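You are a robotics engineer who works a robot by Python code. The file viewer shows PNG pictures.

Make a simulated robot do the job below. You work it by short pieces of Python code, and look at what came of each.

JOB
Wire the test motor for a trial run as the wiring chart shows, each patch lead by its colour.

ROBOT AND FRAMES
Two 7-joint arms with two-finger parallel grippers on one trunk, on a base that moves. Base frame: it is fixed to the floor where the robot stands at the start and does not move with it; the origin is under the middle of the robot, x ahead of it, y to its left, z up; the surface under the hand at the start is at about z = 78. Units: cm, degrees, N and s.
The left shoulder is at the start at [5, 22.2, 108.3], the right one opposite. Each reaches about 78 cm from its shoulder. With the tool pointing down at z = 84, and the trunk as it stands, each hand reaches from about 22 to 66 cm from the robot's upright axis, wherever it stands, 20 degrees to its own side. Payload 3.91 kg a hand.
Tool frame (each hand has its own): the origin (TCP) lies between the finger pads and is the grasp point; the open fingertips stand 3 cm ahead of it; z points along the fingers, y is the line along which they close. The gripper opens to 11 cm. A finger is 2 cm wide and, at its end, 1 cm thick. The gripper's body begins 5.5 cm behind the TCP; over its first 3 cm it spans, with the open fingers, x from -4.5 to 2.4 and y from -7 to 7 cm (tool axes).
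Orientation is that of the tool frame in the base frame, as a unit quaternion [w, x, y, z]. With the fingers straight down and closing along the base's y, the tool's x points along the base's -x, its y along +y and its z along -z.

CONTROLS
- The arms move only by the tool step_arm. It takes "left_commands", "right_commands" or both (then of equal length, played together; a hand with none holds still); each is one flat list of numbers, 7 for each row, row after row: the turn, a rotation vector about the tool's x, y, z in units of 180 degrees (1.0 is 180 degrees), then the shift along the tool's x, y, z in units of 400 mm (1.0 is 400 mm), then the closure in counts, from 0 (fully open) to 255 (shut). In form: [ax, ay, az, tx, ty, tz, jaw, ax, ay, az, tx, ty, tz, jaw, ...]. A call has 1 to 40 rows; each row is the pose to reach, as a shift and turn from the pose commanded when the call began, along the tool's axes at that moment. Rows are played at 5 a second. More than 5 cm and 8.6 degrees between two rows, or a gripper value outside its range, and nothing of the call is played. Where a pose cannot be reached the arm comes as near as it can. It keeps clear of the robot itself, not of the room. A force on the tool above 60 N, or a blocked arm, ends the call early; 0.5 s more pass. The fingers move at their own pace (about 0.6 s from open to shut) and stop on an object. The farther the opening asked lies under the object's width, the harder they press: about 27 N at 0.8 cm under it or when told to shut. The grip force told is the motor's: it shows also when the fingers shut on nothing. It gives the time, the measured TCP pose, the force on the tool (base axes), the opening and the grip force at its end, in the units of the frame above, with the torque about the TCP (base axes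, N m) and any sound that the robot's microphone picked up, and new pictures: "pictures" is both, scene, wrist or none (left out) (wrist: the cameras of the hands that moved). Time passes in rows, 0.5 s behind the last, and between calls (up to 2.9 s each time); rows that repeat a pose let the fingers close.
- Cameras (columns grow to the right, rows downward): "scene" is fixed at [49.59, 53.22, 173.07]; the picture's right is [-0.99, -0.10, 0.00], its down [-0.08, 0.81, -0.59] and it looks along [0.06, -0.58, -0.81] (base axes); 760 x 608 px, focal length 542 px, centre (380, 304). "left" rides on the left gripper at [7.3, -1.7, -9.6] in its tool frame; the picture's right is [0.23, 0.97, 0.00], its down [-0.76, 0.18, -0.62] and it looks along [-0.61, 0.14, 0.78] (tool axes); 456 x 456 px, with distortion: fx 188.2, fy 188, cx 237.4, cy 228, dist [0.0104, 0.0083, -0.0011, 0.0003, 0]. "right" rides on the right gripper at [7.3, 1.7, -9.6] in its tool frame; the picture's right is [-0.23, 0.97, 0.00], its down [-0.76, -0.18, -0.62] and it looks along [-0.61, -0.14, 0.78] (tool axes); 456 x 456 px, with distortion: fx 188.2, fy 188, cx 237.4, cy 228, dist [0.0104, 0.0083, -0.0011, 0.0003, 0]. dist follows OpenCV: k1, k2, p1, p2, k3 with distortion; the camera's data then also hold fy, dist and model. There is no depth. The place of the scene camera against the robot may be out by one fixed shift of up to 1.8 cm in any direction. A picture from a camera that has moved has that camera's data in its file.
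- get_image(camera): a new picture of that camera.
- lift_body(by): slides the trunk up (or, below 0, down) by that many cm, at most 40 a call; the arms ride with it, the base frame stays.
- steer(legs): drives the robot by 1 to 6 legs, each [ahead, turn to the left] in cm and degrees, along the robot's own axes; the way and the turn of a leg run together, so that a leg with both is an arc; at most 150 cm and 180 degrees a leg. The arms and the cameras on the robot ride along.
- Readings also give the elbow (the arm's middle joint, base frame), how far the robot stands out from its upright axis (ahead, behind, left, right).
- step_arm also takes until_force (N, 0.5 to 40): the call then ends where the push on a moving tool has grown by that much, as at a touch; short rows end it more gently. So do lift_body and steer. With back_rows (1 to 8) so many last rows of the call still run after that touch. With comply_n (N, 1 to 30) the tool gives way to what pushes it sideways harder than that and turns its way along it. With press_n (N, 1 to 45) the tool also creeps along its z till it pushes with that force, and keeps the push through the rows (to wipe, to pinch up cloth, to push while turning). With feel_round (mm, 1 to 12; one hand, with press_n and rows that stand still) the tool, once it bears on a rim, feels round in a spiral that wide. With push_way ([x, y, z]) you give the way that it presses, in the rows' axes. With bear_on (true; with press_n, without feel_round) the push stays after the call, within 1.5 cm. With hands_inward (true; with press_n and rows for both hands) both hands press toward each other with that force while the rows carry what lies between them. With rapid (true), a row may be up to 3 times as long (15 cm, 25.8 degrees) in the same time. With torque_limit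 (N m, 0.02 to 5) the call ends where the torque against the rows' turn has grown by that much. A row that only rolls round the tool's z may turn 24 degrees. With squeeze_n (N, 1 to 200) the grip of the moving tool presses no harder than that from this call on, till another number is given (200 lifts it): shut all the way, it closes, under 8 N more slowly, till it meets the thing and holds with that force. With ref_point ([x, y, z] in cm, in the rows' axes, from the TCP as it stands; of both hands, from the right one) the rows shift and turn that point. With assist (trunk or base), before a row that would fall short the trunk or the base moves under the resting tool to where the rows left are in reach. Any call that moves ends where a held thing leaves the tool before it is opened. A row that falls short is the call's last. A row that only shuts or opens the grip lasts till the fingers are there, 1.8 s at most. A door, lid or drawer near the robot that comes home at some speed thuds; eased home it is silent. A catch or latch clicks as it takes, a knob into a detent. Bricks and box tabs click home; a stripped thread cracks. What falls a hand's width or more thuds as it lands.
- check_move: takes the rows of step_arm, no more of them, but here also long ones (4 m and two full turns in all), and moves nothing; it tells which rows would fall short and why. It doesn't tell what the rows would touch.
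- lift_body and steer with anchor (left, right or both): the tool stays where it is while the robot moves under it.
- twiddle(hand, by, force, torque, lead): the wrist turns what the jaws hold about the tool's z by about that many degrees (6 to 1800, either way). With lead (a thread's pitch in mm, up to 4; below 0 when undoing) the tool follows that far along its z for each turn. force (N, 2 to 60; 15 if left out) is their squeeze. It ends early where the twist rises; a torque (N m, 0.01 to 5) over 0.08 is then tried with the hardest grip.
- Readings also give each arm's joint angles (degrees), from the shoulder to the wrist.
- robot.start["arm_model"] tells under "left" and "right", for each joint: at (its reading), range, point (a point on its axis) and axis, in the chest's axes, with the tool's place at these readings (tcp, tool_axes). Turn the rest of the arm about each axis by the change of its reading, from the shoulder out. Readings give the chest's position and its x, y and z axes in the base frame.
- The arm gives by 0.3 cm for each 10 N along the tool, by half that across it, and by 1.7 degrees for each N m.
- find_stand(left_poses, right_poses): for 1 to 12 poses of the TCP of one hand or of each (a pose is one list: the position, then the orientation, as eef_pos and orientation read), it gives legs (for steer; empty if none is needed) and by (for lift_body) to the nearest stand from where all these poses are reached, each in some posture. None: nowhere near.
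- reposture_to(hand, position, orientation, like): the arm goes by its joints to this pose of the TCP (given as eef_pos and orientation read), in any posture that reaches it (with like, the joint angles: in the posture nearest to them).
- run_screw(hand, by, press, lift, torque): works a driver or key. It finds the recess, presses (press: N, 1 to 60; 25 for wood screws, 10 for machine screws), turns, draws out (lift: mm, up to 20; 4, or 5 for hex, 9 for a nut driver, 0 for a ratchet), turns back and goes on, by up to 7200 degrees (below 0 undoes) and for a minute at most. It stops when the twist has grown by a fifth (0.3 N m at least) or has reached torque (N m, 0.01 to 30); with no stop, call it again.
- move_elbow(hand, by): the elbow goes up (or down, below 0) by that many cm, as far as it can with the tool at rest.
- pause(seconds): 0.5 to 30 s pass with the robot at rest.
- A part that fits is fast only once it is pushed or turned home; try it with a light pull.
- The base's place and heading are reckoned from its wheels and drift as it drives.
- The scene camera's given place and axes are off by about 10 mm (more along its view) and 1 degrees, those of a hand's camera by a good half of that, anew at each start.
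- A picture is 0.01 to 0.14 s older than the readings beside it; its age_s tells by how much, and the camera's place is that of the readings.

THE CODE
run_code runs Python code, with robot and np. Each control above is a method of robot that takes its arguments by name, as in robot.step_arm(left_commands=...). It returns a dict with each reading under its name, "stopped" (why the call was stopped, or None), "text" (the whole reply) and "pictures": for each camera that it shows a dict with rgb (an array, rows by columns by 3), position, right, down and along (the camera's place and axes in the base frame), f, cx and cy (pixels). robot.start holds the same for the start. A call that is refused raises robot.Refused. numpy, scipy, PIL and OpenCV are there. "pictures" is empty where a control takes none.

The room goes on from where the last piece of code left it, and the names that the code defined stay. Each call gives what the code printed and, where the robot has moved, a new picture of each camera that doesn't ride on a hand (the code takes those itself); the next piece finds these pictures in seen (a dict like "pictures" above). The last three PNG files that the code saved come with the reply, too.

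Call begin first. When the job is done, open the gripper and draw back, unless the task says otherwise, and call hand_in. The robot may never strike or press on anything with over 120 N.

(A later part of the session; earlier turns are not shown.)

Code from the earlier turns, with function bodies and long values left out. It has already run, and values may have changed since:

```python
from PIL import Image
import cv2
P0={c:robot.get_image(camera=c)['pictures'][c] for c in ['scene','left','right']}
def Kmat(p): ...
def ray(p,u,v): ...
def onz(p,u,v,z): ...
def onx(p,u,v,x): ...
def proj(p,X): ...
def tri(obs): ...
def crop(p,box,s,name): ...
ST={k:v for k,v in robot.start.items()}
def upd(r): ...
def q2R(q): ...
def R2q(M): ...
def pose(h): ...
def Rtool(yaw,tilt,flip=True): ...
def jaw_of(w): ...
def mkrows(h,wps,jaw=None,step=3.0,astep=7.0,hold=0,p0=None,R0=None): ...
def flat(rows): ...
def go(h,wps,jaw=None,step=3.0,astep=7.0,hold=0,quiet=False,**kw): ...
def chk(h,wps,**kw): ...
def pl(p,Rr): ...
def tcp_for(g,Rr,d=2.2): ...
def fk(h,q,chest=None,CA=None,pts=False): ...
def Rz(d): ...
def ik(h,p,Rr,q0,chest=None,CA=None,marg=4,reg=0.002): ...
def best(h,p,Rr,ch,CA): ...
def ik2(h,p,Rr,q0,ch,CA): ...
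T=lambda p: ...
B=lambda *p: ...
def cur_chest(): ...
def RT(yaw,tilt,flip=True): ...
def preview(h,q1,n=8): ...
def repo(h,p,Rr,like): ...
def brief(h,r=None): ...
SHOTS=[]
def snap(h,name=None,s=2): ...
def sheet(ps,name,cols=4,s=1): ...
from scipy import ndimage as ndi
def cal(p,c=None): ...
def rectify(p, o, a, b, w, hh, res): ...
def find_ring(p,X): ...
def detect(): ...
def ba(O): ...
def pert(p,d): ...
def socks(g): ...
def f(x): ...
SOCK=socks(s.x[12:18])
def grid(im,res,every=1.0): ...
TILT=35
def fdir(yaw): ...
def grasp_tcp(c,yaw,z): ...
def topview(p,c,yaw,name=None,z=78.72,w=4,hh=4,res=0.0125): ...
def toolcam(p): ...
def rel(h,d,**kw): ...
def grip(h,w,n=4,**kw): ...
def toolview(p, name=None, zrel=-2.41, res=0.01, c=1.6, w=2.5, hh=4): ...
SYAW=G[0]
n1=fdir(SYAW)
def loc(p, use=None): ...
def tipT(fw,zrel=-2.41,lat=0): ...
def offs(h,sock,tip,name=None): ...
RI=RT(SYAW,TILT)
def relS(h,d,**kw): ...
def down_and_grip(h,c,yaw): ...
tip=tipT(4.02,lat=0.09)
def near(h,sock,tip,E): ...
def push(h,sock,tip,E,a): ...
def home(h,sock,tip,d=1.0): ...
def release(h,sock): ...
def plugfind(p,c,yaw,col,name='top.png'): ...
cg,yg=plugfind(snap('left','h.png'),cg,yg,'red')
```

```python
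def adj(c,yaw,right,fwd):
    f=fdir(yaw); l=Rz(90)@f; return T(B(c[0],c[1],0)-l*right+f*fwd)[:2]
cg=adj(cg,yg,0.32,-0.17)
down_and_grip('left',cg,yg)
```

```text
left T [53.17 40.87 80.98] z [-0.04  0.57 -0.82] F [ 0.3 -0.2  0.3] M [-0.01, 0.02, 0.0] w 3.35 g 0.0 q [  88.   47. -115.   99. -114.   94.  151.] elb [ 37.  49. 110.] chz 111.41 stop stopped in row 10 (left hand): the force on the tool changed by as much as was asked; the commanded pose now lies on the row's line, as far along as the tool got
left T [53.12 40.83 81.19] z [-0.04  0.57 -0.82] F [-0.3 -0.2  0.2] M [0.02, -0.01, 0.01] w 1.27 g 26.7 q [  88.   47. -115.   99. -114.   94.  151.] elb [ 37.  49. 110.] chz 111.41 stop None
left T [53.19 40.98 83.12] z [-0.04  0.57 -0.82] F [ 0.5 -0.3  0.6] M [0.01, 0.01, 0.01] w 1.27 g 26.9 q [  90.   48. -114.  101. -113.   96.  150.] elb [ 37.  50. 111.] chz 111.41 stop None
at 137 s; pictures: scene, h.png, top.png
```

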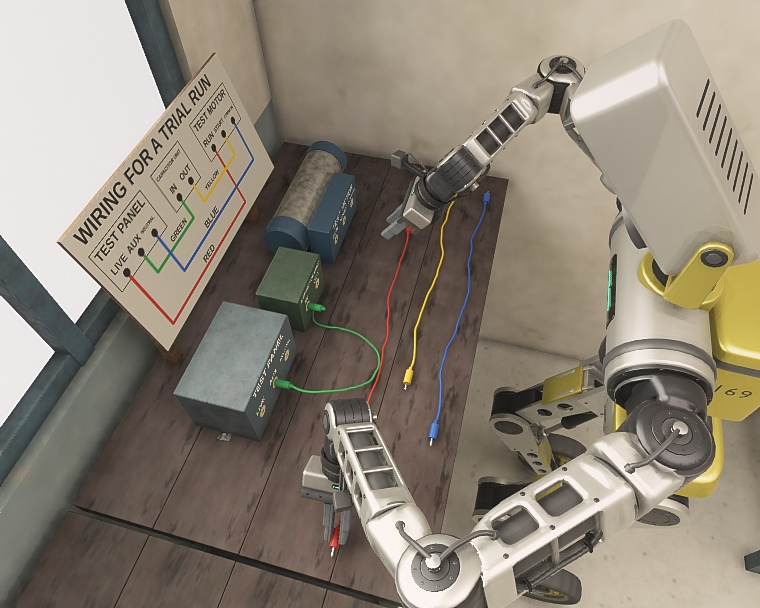

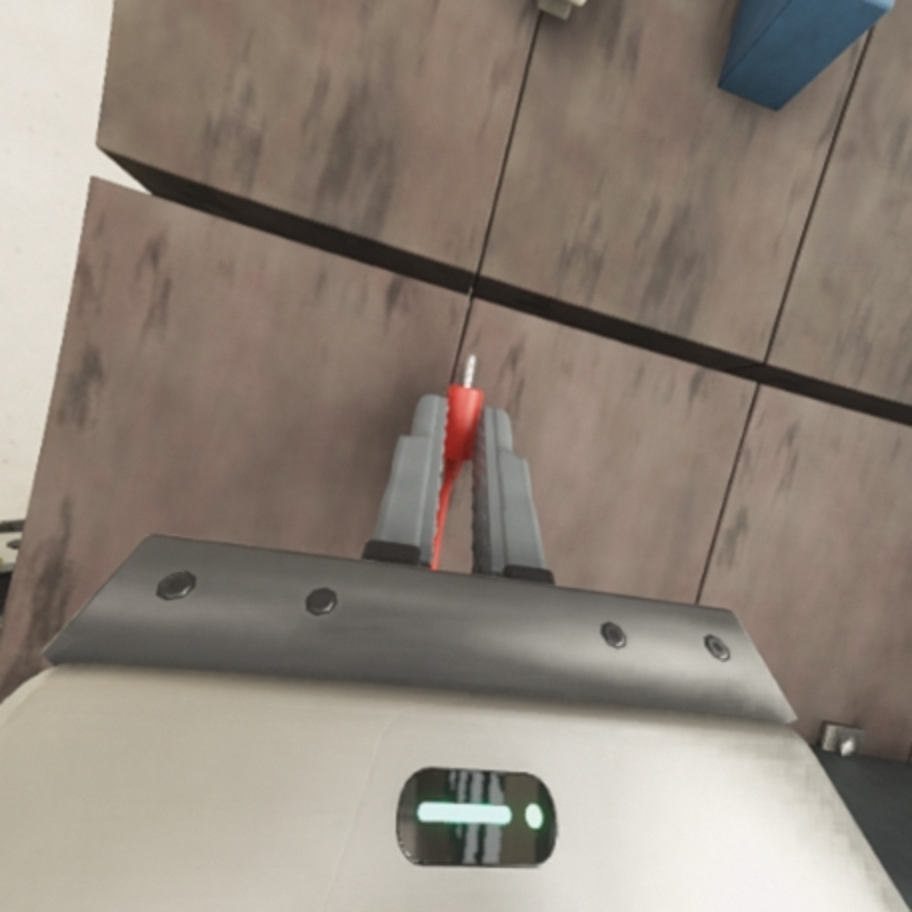

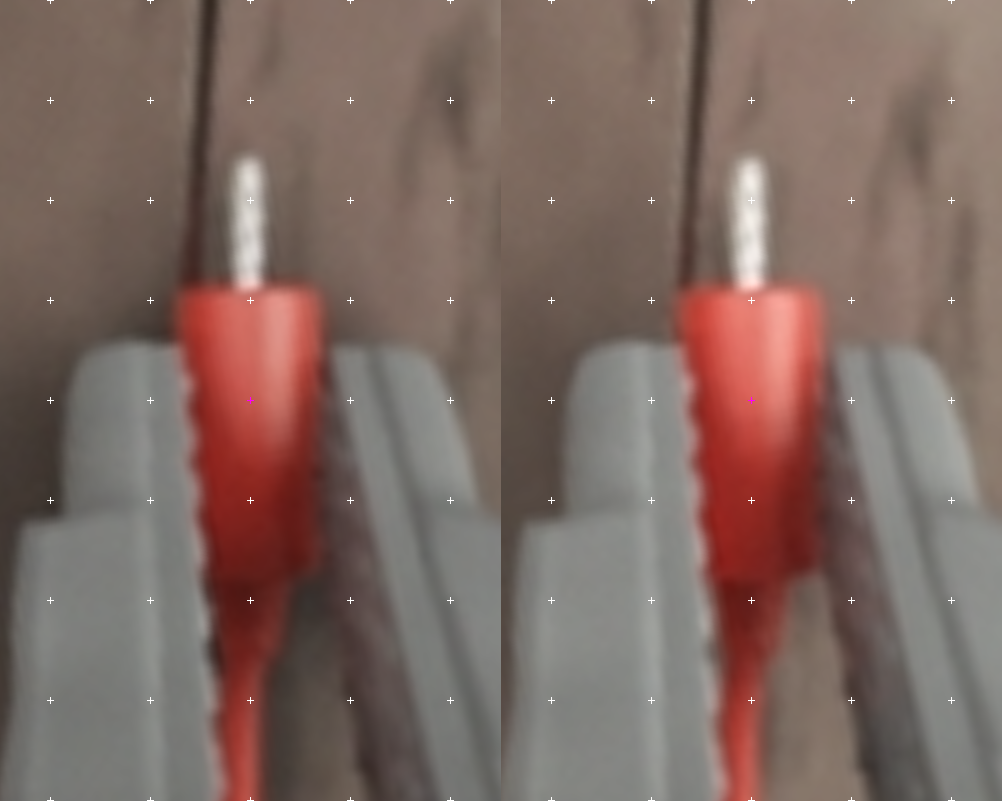

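```python
tip=tipT(4.44,lat=-0.02)
go('left',[(B(55,41,85.4),RT(70,TILT)),(B(60,35,85.4),RT(15,TILT)),(SOCK['LIVE']-3*n1-RI@tip,RI)],step=1.5,astep=5,hold=1)
E,p=offs('left','LIVE',tip,'h.png')
toolview(p,'top.png',c=3);
```

```text
left T [64.77 25.81 85.44] z [ 0.57  0.   -0.82] F [-0.2  0.3 -0.4] M [0.01, 0.04, -0.01] w 1.27 g 27.2 q [  93.   43. -113.  103. -130.   55.   78.] elb [ 39.  48. 112.] chz 111.41 stop None
["left joints allow a turn about the tool's z of: [270.0, -140.0]"]
tip-socket by camera [-2.97 -0.25  0.01] by reading [-2.99 -0.22  0.05] ['LIVE', 'NEUTRAL']
at 142 s; pictures: scene, h.png, top.png
```

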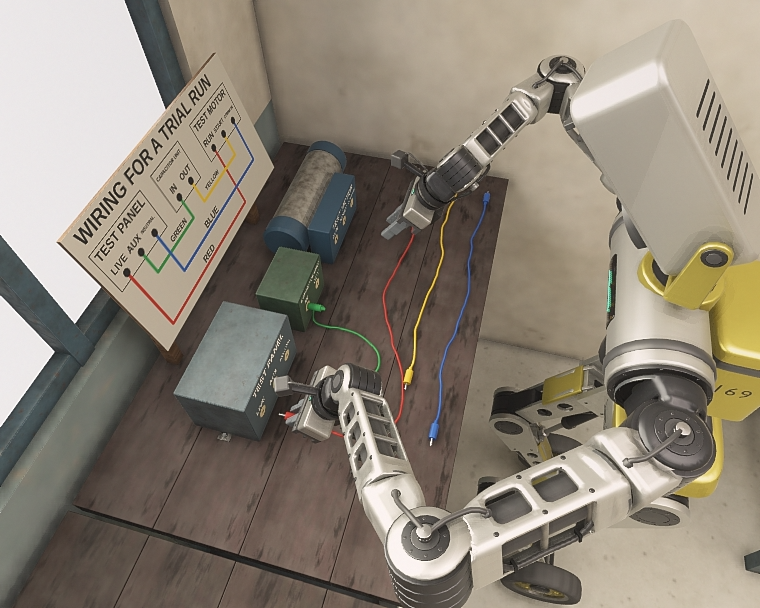

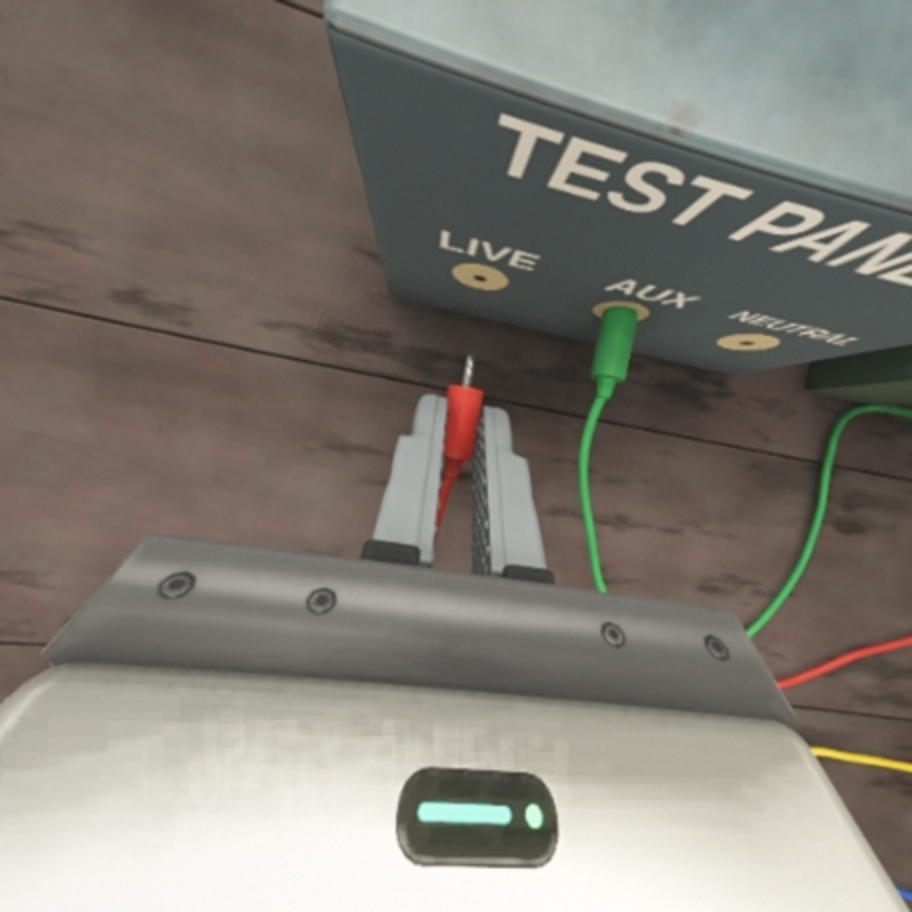

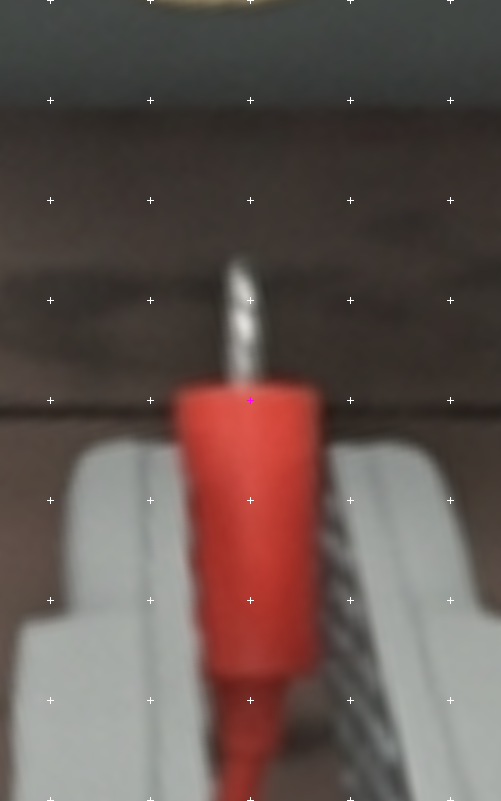

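```python
def insert(h,sock,tip,E,zb=0.0):
    relS(h,(-0.9-E[0],-E[1],zb-E[2]),step=1,hold=1,quiet=True)
    E,p=offs(h,sock,tip); ims=[toolview(p,c=3)]
    relS(h,(0.4,-E[1],0),step=0.3,quiet=True)
    relS(h,(-E[0]-0.4+1.3,0,0),step=0.07,until_force=6,quiet=True); brief(h)
    E,p=offs(h,sock,tip); ims.append(toolview(p,c=3)); heard=None
    if E[0]>0.5:
        im,heard=home(h,sock,tip); ims.append(im)
    else:
        upd(robot.pause(seconds=1)); brief(h)
    Image.fromarray(np.hstack(ims)).save('top.png'); return heard
tip=tipT(4.44,lat=-0.04)
E,p=offs('left','LIVE',tip)
insert('left','LIVE',tip,E,0.03)
```

```text
tip-socket by camera [-2.97 -0.23  0.01] by reading [-2.99 -0.2   0.05] ['LIVE', 'NEUTRAL']
tip-socket by camera [-0.9  -0.02 -0.01] by reading [-0.95 -0.01  0.04] ['LIVE', 'NEUTRAL']
left T [68.43 26.15 85.5 ] z [ 0.57 -0.   -0.82] F [ 0.6  0.3 -0.8] M [0.01, 0.01, 0.01] w 1.27 g 27.2 q [  92.   39. -112.   92. -125.   52.   71.] elb [ 40.  46. 111.] chz 111.41 stop stopped in row 23 (left hand): the force on the tool changed by as much as was asked; the commanded pose now lies on the row's line, as far along as the tool got
tip-socket by camera [0.79 0.07 0.04] by reading [0.66 0.1  0.09] ['NEUTRAL']
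left T [69.11 26.02 85.42] z [ 0.57 -0.   -0.82] F [-8.8  0.1  1.4] M [0.08, 0.17, 0.0] w 1.27 g 27.0 q [  91.   38. -112.   90. -124.   52.   70.] elb [ 40.  46. 111.] chz 111.38 stop None
['heard: snap']
tip-socket by camera [1.31 0.22 0.03] by reading [ 1.34 -0.03  0.01] []
at 152 s; pictures: scene, h.png, top.png
```

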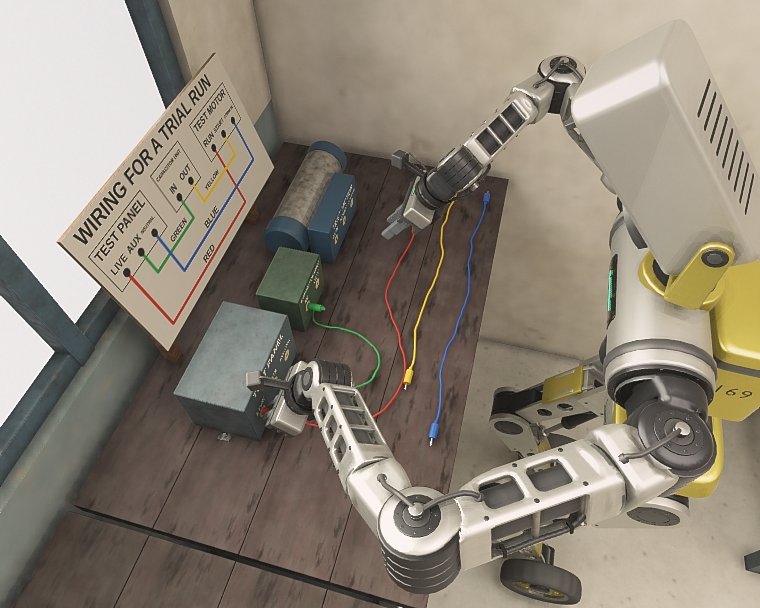

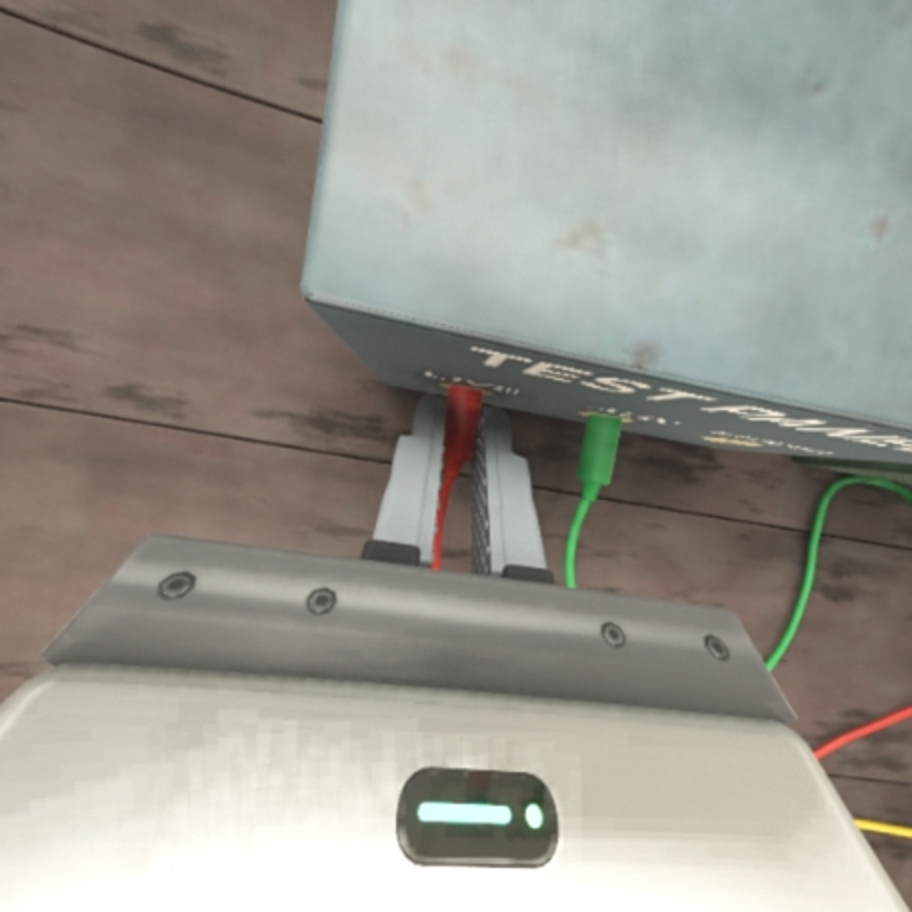

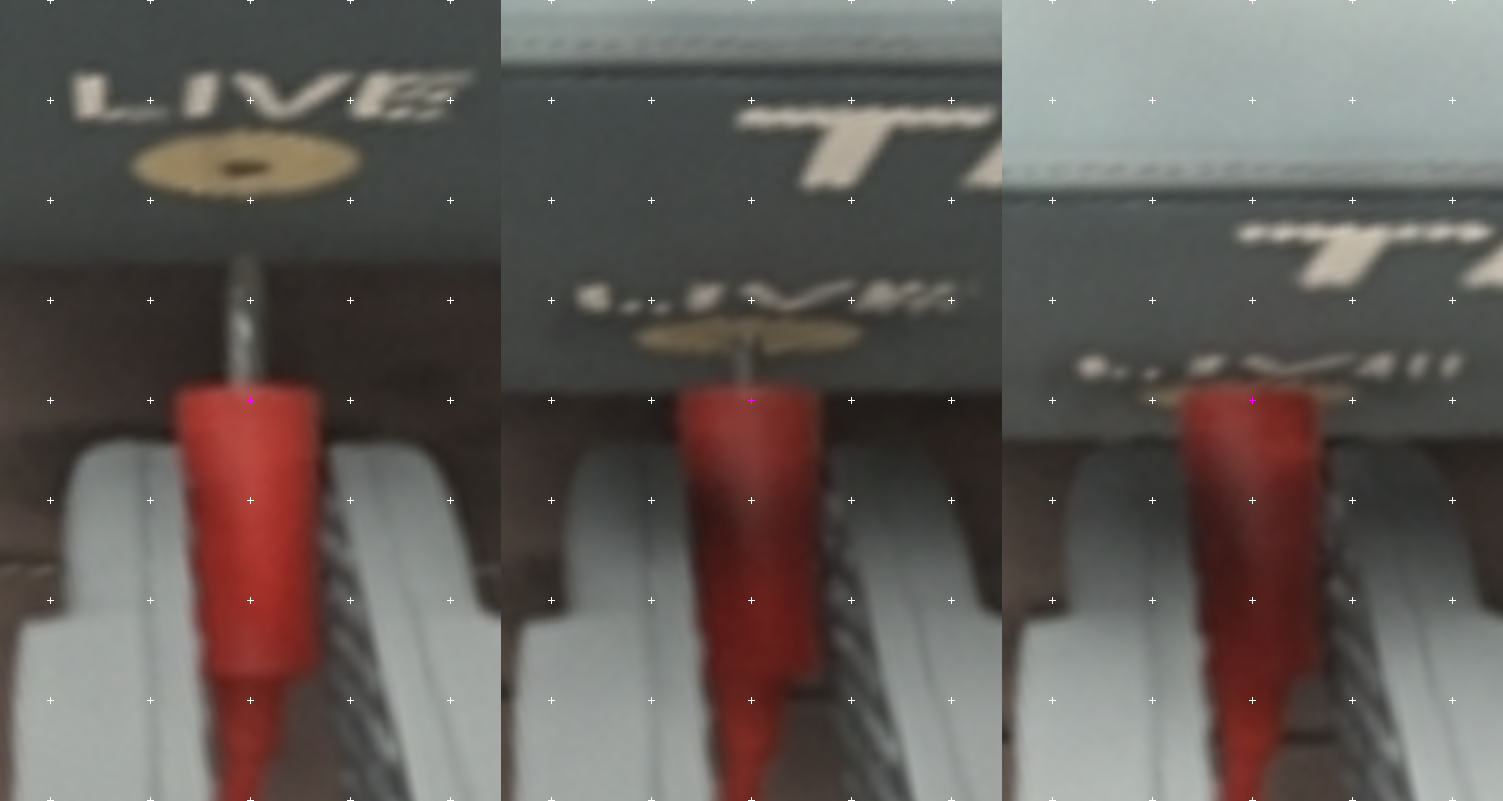

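```python
release('left','LIVE')
crop(SHOTS[-1],(0,0,456,456),2,'l.png')
go('left',[(B(54,38,97),RT(0,35))],quiet=True)
cg=(58.0,-28.8); yg=-85
go('right',[(grasp_tcp(cg,yg,86),RT(yg,TILT))],jaw=jaw_of(3.4),hold=1)
cg,yg=plugfind(snap('right','h.png'),cg,yg,'red')
```

```text
left T [69.09 26.03 85.39] z [ 0.58  0.   -0.82] F [-0.  -0.9  0.2] M [-0.01, 0.05, -0.02] w 1.27 g 26.8 q [  91.   39. -112.   91. -125.   52.   70.] elb [ 40.  46. 111.] chz 111.34 stop None
pull 3.4
left T [69.07 26.04 85.37] z [ 0.58 -0.   -0.82] F [ 3.4  0.2 -0.1] M [-0.02, -0.07, -0.01] w 1.27 g 26.5 q [  91.   39. -111.   91. -125.   52.   71.] elb [ 40.  46. 111.] chz 111.33 stop None
left T [62.3  26.08 91.04] z [ 0.57  0.   -0.82] F [-1.1 -0.1  0.3] M [-0.02, -0.04, -0.01] w 2.98 g 0.0 q [ 100.   48. -111.  111. -124.   62.   76.] elb [ 37.  50. 114.] chz 111.19 stop None
right T [ 57.8  -27.14  85.93] z [ 0.05 -0.57 -0.82] F [ 0.6 -0.6  0.2] M [0.01, 0.03, 0.03] w 3.36 g 0.1 q [  83.   47.  -98.   95. -121.  102.  134.] elb [ 37. -36. 108.] chz 110.82 stop None
["right joints allow a turn about the tool's z of: [40.0, -310.0]"]
plug [ 57.17 -28.82] -84.5 area 4.524375000000001
at 164 s; pictures: scene, l.png, h.png, top.png
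```

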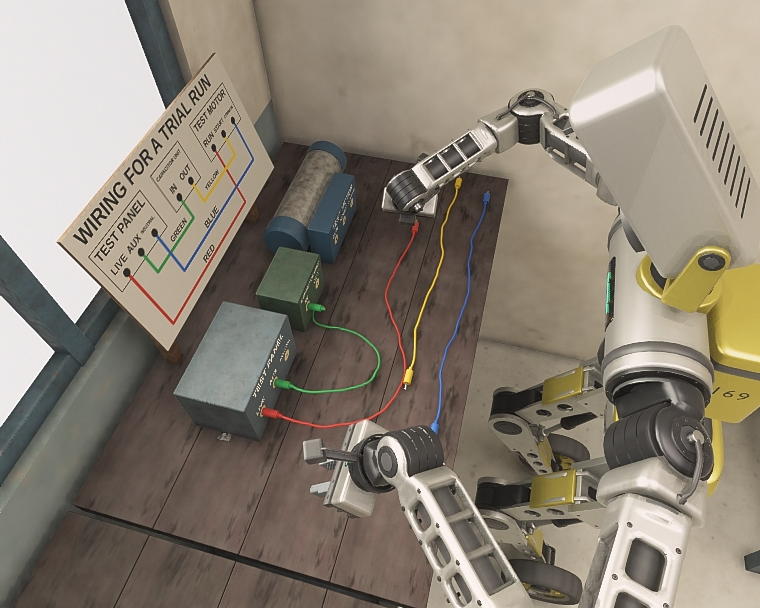

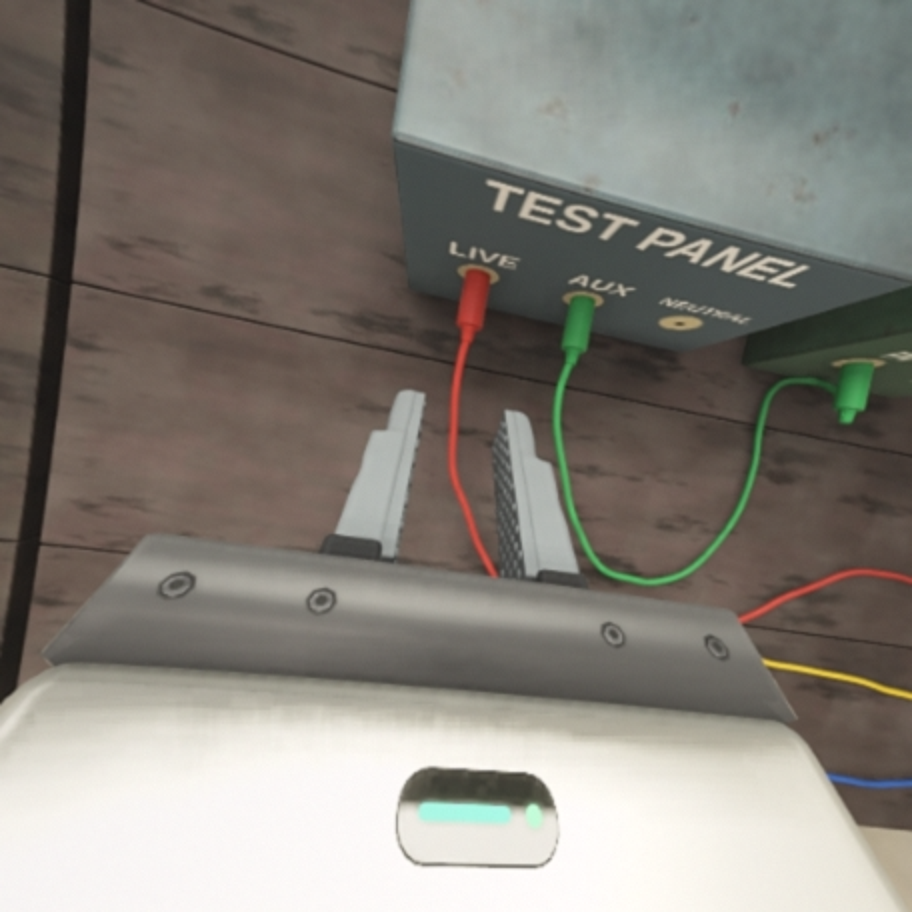

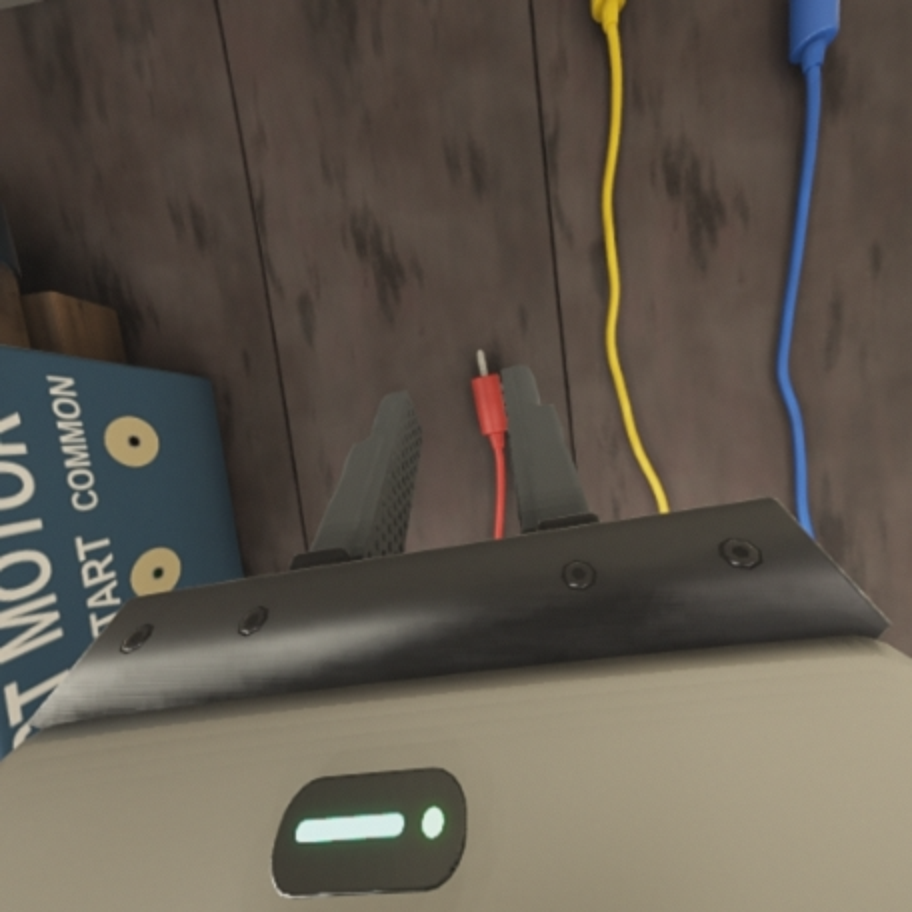

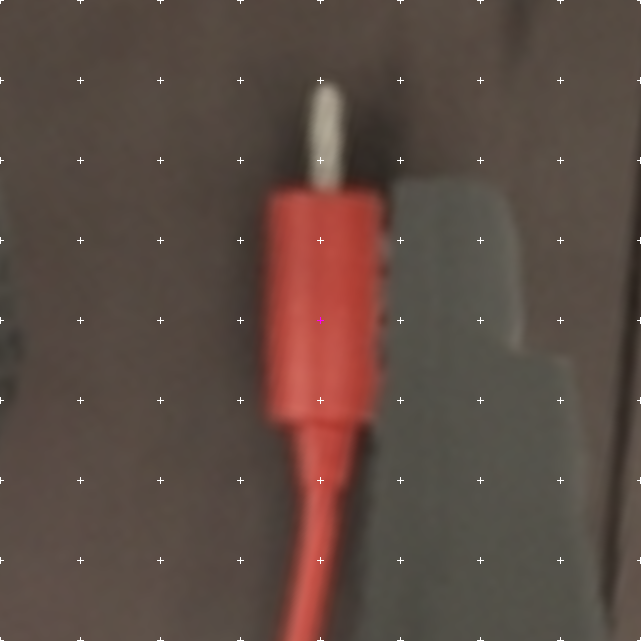

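```python
cg=adj(cg,yg,-0.03,0.0); yg=-85
go('right',[(grasp_tcp(cg,yg,84),RT(yg,TILT))],quiet=True)
down_and_grip('right',cg,yg)
```

```text
right T [ 57.04 -27.34  81.07] z [ 0.05 -0.57 -0.82] F [-0.1 -1.1  0.3] M [0.0, 0.03, -0.03] w 3.36 g 0.0 q [  81.   46. -104.   94. -122.   96.  137.] elb [ 37. -36. 107.] chz 110.56 stop stopped in row 10 (right hand): the force on the tool changed by as much as was asked; the commanded pose now lies on the row's line, as far along as the tool got
right T [ 57.   -27.34  81.03] z [ 0.05 -0.57 -0.82] F [0.  0.3 0. ] M [0.04, -0.01, 0.05] w 1.26 g 27.3 q [  81.   46. -104.   94. -122.   96.  137.] elb [ 37. -36. 107.] chz 110.56 stop None
right T [ 57.04 -27.35  83.17] z [ 0.05 -0.57 -0.82] F [ 0.1 -0.3  0.5] M [0.02, -0.02, 0.01] w 1.26 g 26.8 q [  83.   47. -103.   95. -121.   98.  136.] elb [ 37. -36. 107.] chz 110.56 stop None
at 171 s; pictures: scene, h.png, top.png
```

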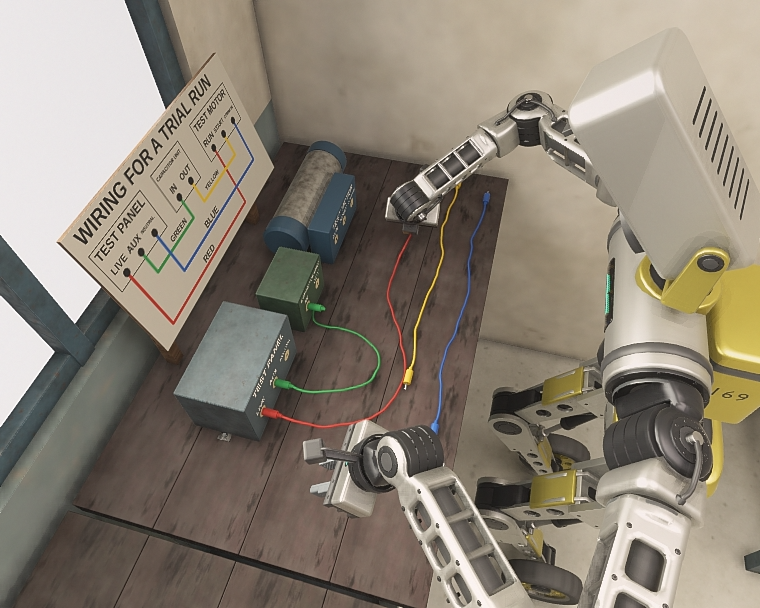

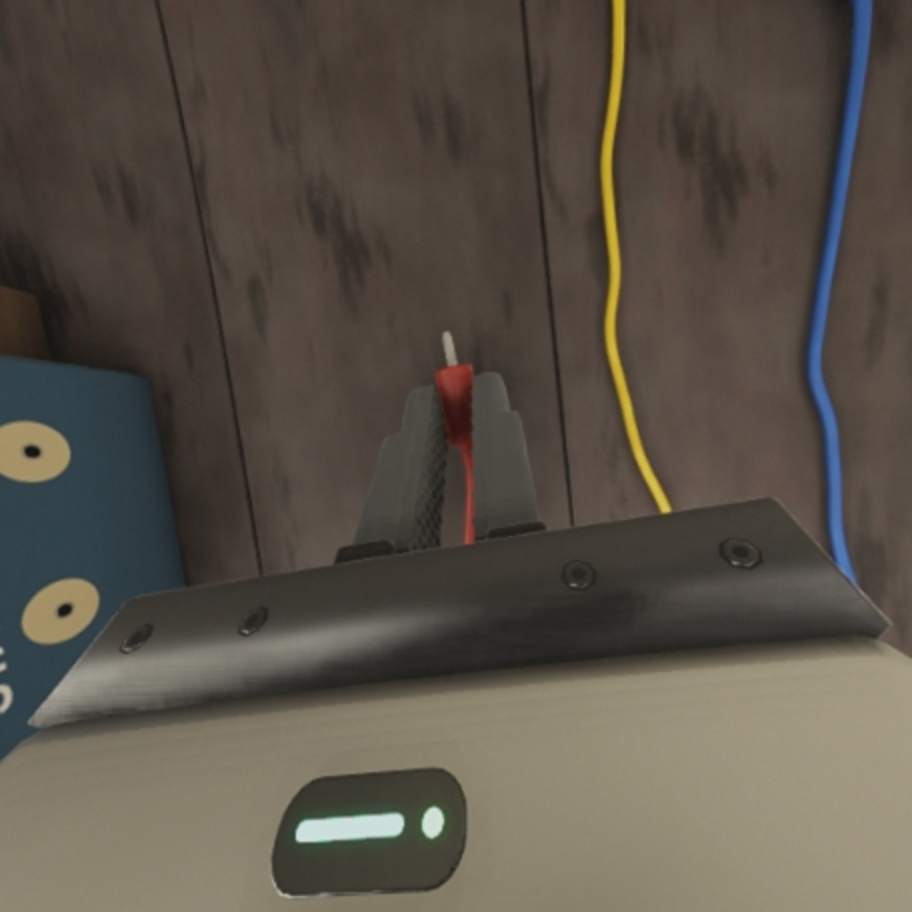

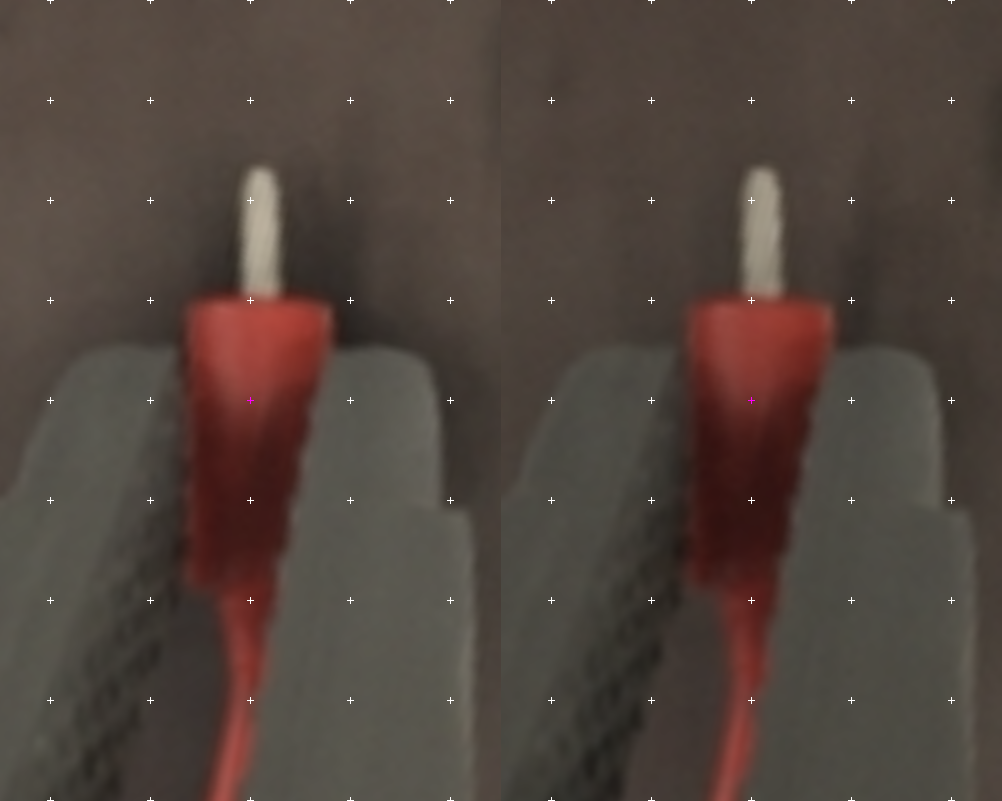

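```python
R0=dict(P0['right']); R0['hand']='right'; R0c=cal(R0)
print('wall floor',T(onz(R0c,149,3,0)),T(onz(R0c,171,100,0)),'table edge',T(onz(R0c,67,116,78)),T(onz(R0c,130,225,78)))
print('check RUN',T(onz(R0c,258,253,82.97)))
tip=tipT(4.33,lat=0.10)
go('right',[(B(61,-30,85.5),RT(-60,TILT)),(B(63,-23,85.5),RT(-15,TILT)),(SOCK['RUN']-3*n1-RI@tip,RI)],step=1.5,astep=5,hold=1)
E,p=offs('right','RUN',tip,'h.png')
toolview(p,'top.png',c=3);
```

```text
wall floor [ 10.27 -53.77   0.  ] [ 41.93 -54.49   0.  ] table edge [ 38.22 -52.41  78.  ] [ 64.24 -51.86  78.  ]
check RUN [ 72.87 -16.82  82.97]
right T [ 65.11 -16.79  85.33] z [ 0.57 -0.   -0.82] F [ 0.6 -0.2 -0.6] M [0.04, -0.02, -0.03] w 1.26 g 27.0 q [  86.   51. -103.  102. -129.   56.   66.] elb [ 36. -37. 109.] chz 110.56 stop None
["right joints allow a turn about the tool's z of: [150.0, -260.0]"]
tip-socket by camera [-2.95  0.03 -0.04] by reading [-3.1   0.07 -0.05] ['OUT', 'RUN', 'START', 'COMMON']
at 176 s; pictures: scene, h.png, top.png
```

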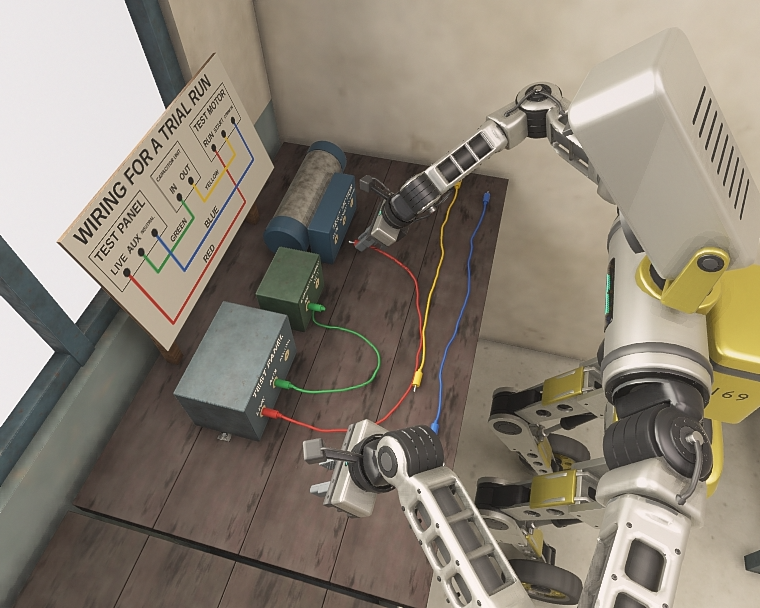

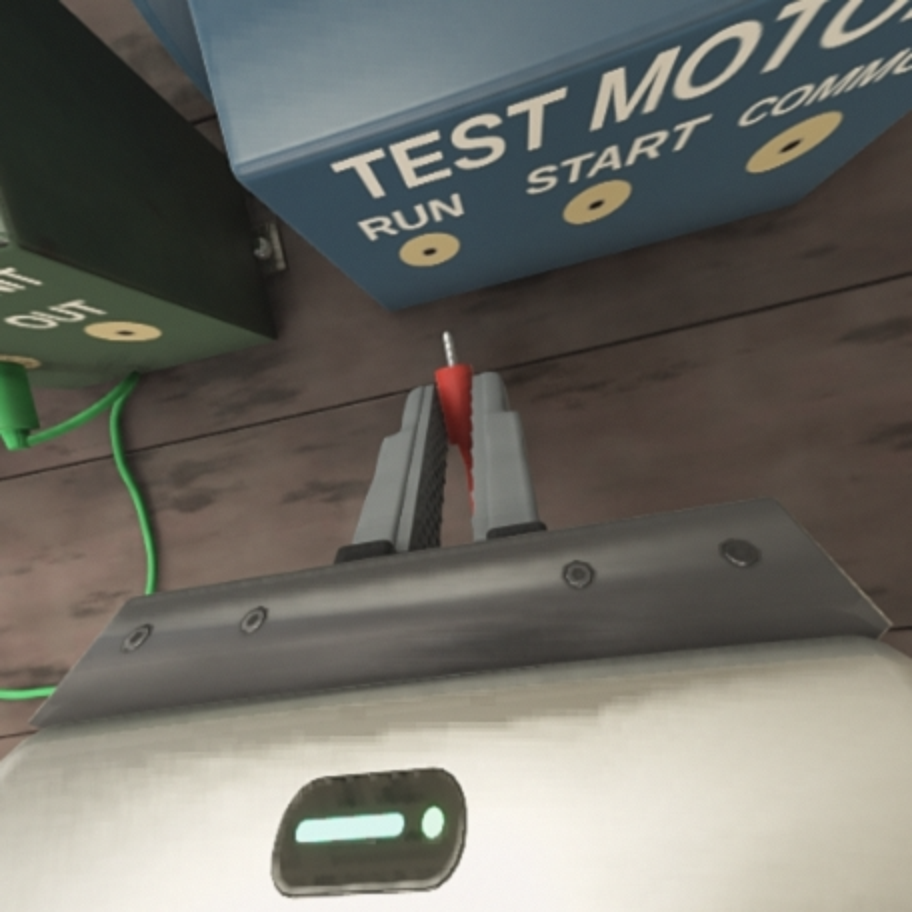

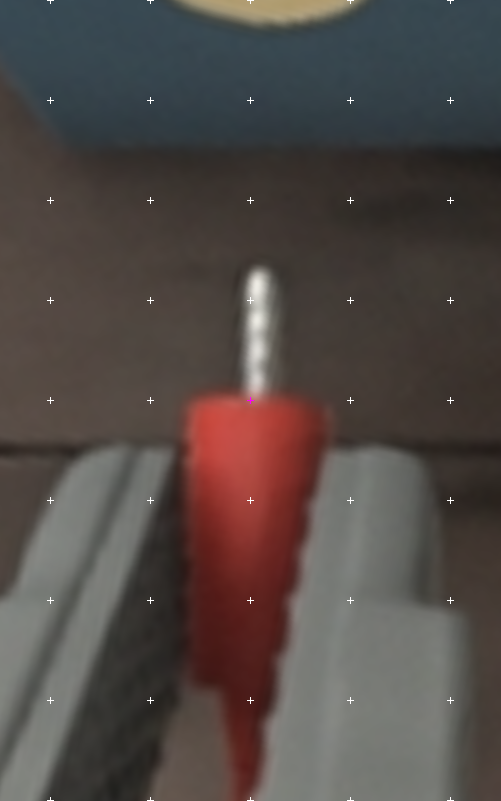

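```python
heard=insert('right','RUN',tip,E,0.10)
```

```text
tip-socket by camera [-0.94  0.08  0.05] by reading [-0.87  0.04  0.08] ['OUT', 'RUN', 'START', 'COMMON']
right T [ 69.   -16.9   85.29] z [ 0.57  0.01 -0.82] F [-0.1 -0.1 -0.4] M [-0.03, 0.04, -0.01] w 1.26 g 26.9 q [  86.   46. -102.   91. -124.   53.   59.] elb [ 38. -35. 108.] chz 110.56 stop stopped in row 25 (right hand): the force on the tool changed by as much as was asked; the commanded pose now lies on the row's line, as far along as the tool got
tip-socket by camera [0.84 0.04 0.04] by reading [ 0.78 -0.03 -0.12] ['START', 'COMMON']
right T [ 69.74 -17.01  85.42] z [ 0.57  0.01 -0.83] F [-8.4  1.7 -1. ] M [0.08, 0.24, 0.08] w 1.26 g 26.8 q [  86.   45. -101.   89. -122.   53.   58.] elb [ 38. -35. 109.] chz 110.47 stop None
['heard: snap']
tip-socket by camera [1.43 0.07 0.09] by reading [ 1.51 -0.13 -0.01] ['COMMON']
at 186 s; pictures: scene, h.png, top.png
```

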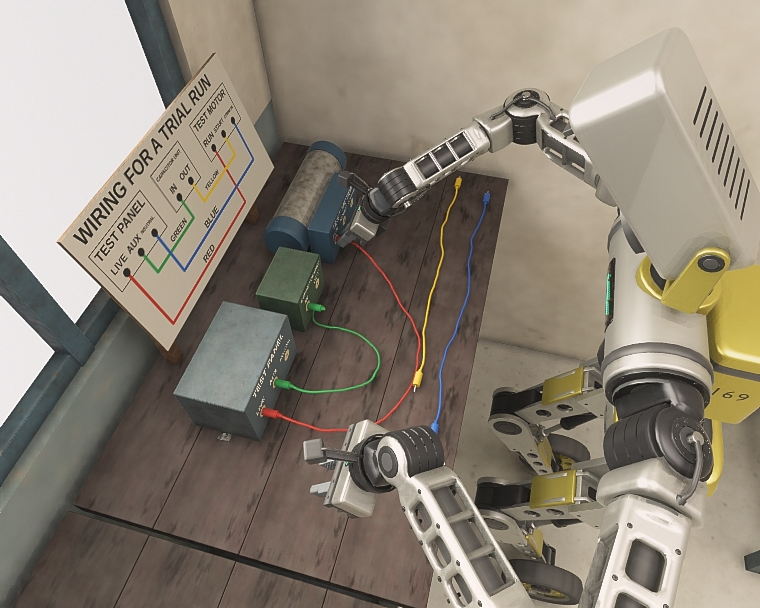

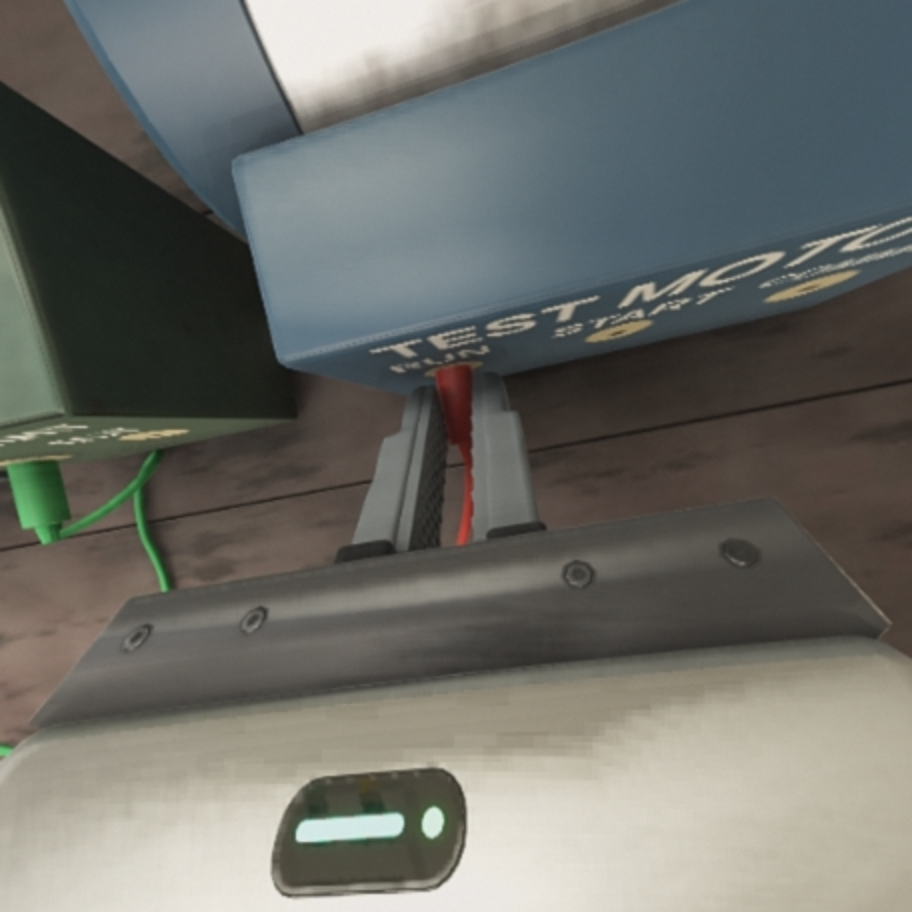

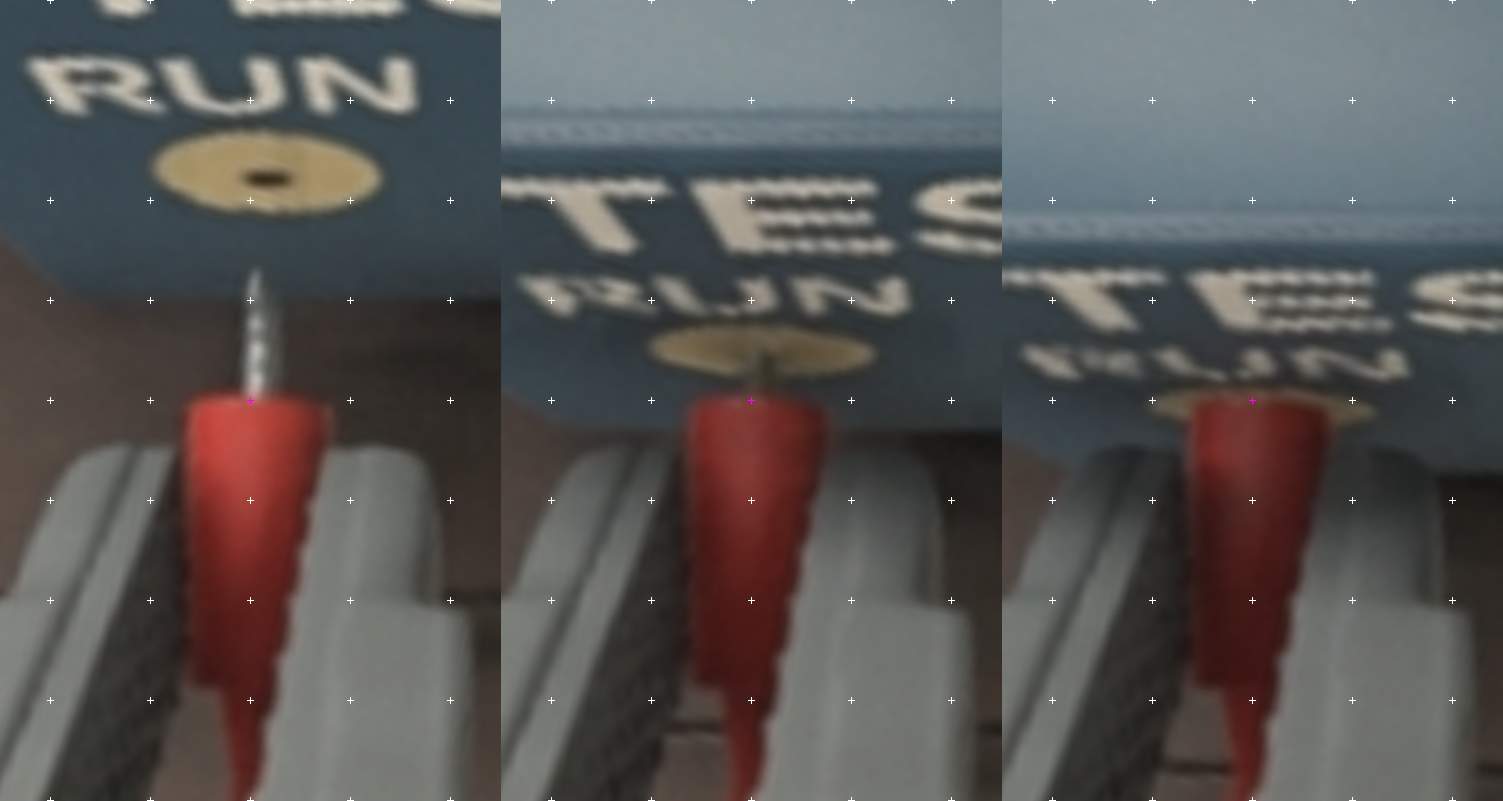

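```python
release('right','RUN')
go('left',[(B(52,46,102),RT(0,35))],quiet=True); brief('left')
cg=(47,10.5); yg=92
wps=[(B(55,-5,92),RT(20,TILT)),(grasp_tcp(cg,yg,87),RT(yg,TILT))]
chk('right',wps);
```

```text
right T [ 69.72 -17.02  85.39] z [ 0.57  0.01 -0.82] F [-0.9  2.  -1.9] M [0.07, 0.11, 0.1] w 1.26 g 27.0 q [  85.   45. -101.   90. -123.   52.   58.] elb [ 38. -35. 108.] chz 110.56 stop None
pull 4.4
right T [ 69.71 -17.02  85.37] z [ 0.58  0.01 -0.82] F [ 4.4  2.4 -3.5] M [0.06, 0.11, 0.15] w 1.26 g 27.4 q [  85.   46. -101.   90. -124.   52.   58.] elb [ 38. -35. 108.] chz 110.56 stop None
right T [ 62.95 -16.87  91.  ] z [ 0.58  0.01 -0.82] F [-0.2 -0.6 -0.4] M [0.03, -0.01, 0.0] w 2.98 g 0.1 q [  90.   56.  -98.  110. -124.   63.   63.] elb [ 34. -39. 110.] chz 110.56 stop None
left T [ 51.91  46.02 102.01] z [ 0.57 -0.   -0.82] F [-0.3  0.7  0.2] M [-0.01, -0.01, 0.01] w 2.98 g 0.1 q [ 118.   93. -102.  123. -100.   74.   32.] elb [ 16.  59. 110.] chz 110.56 stop None
16 every row is in reach
at 194 s; pictures: scene, h.png, top.png
```

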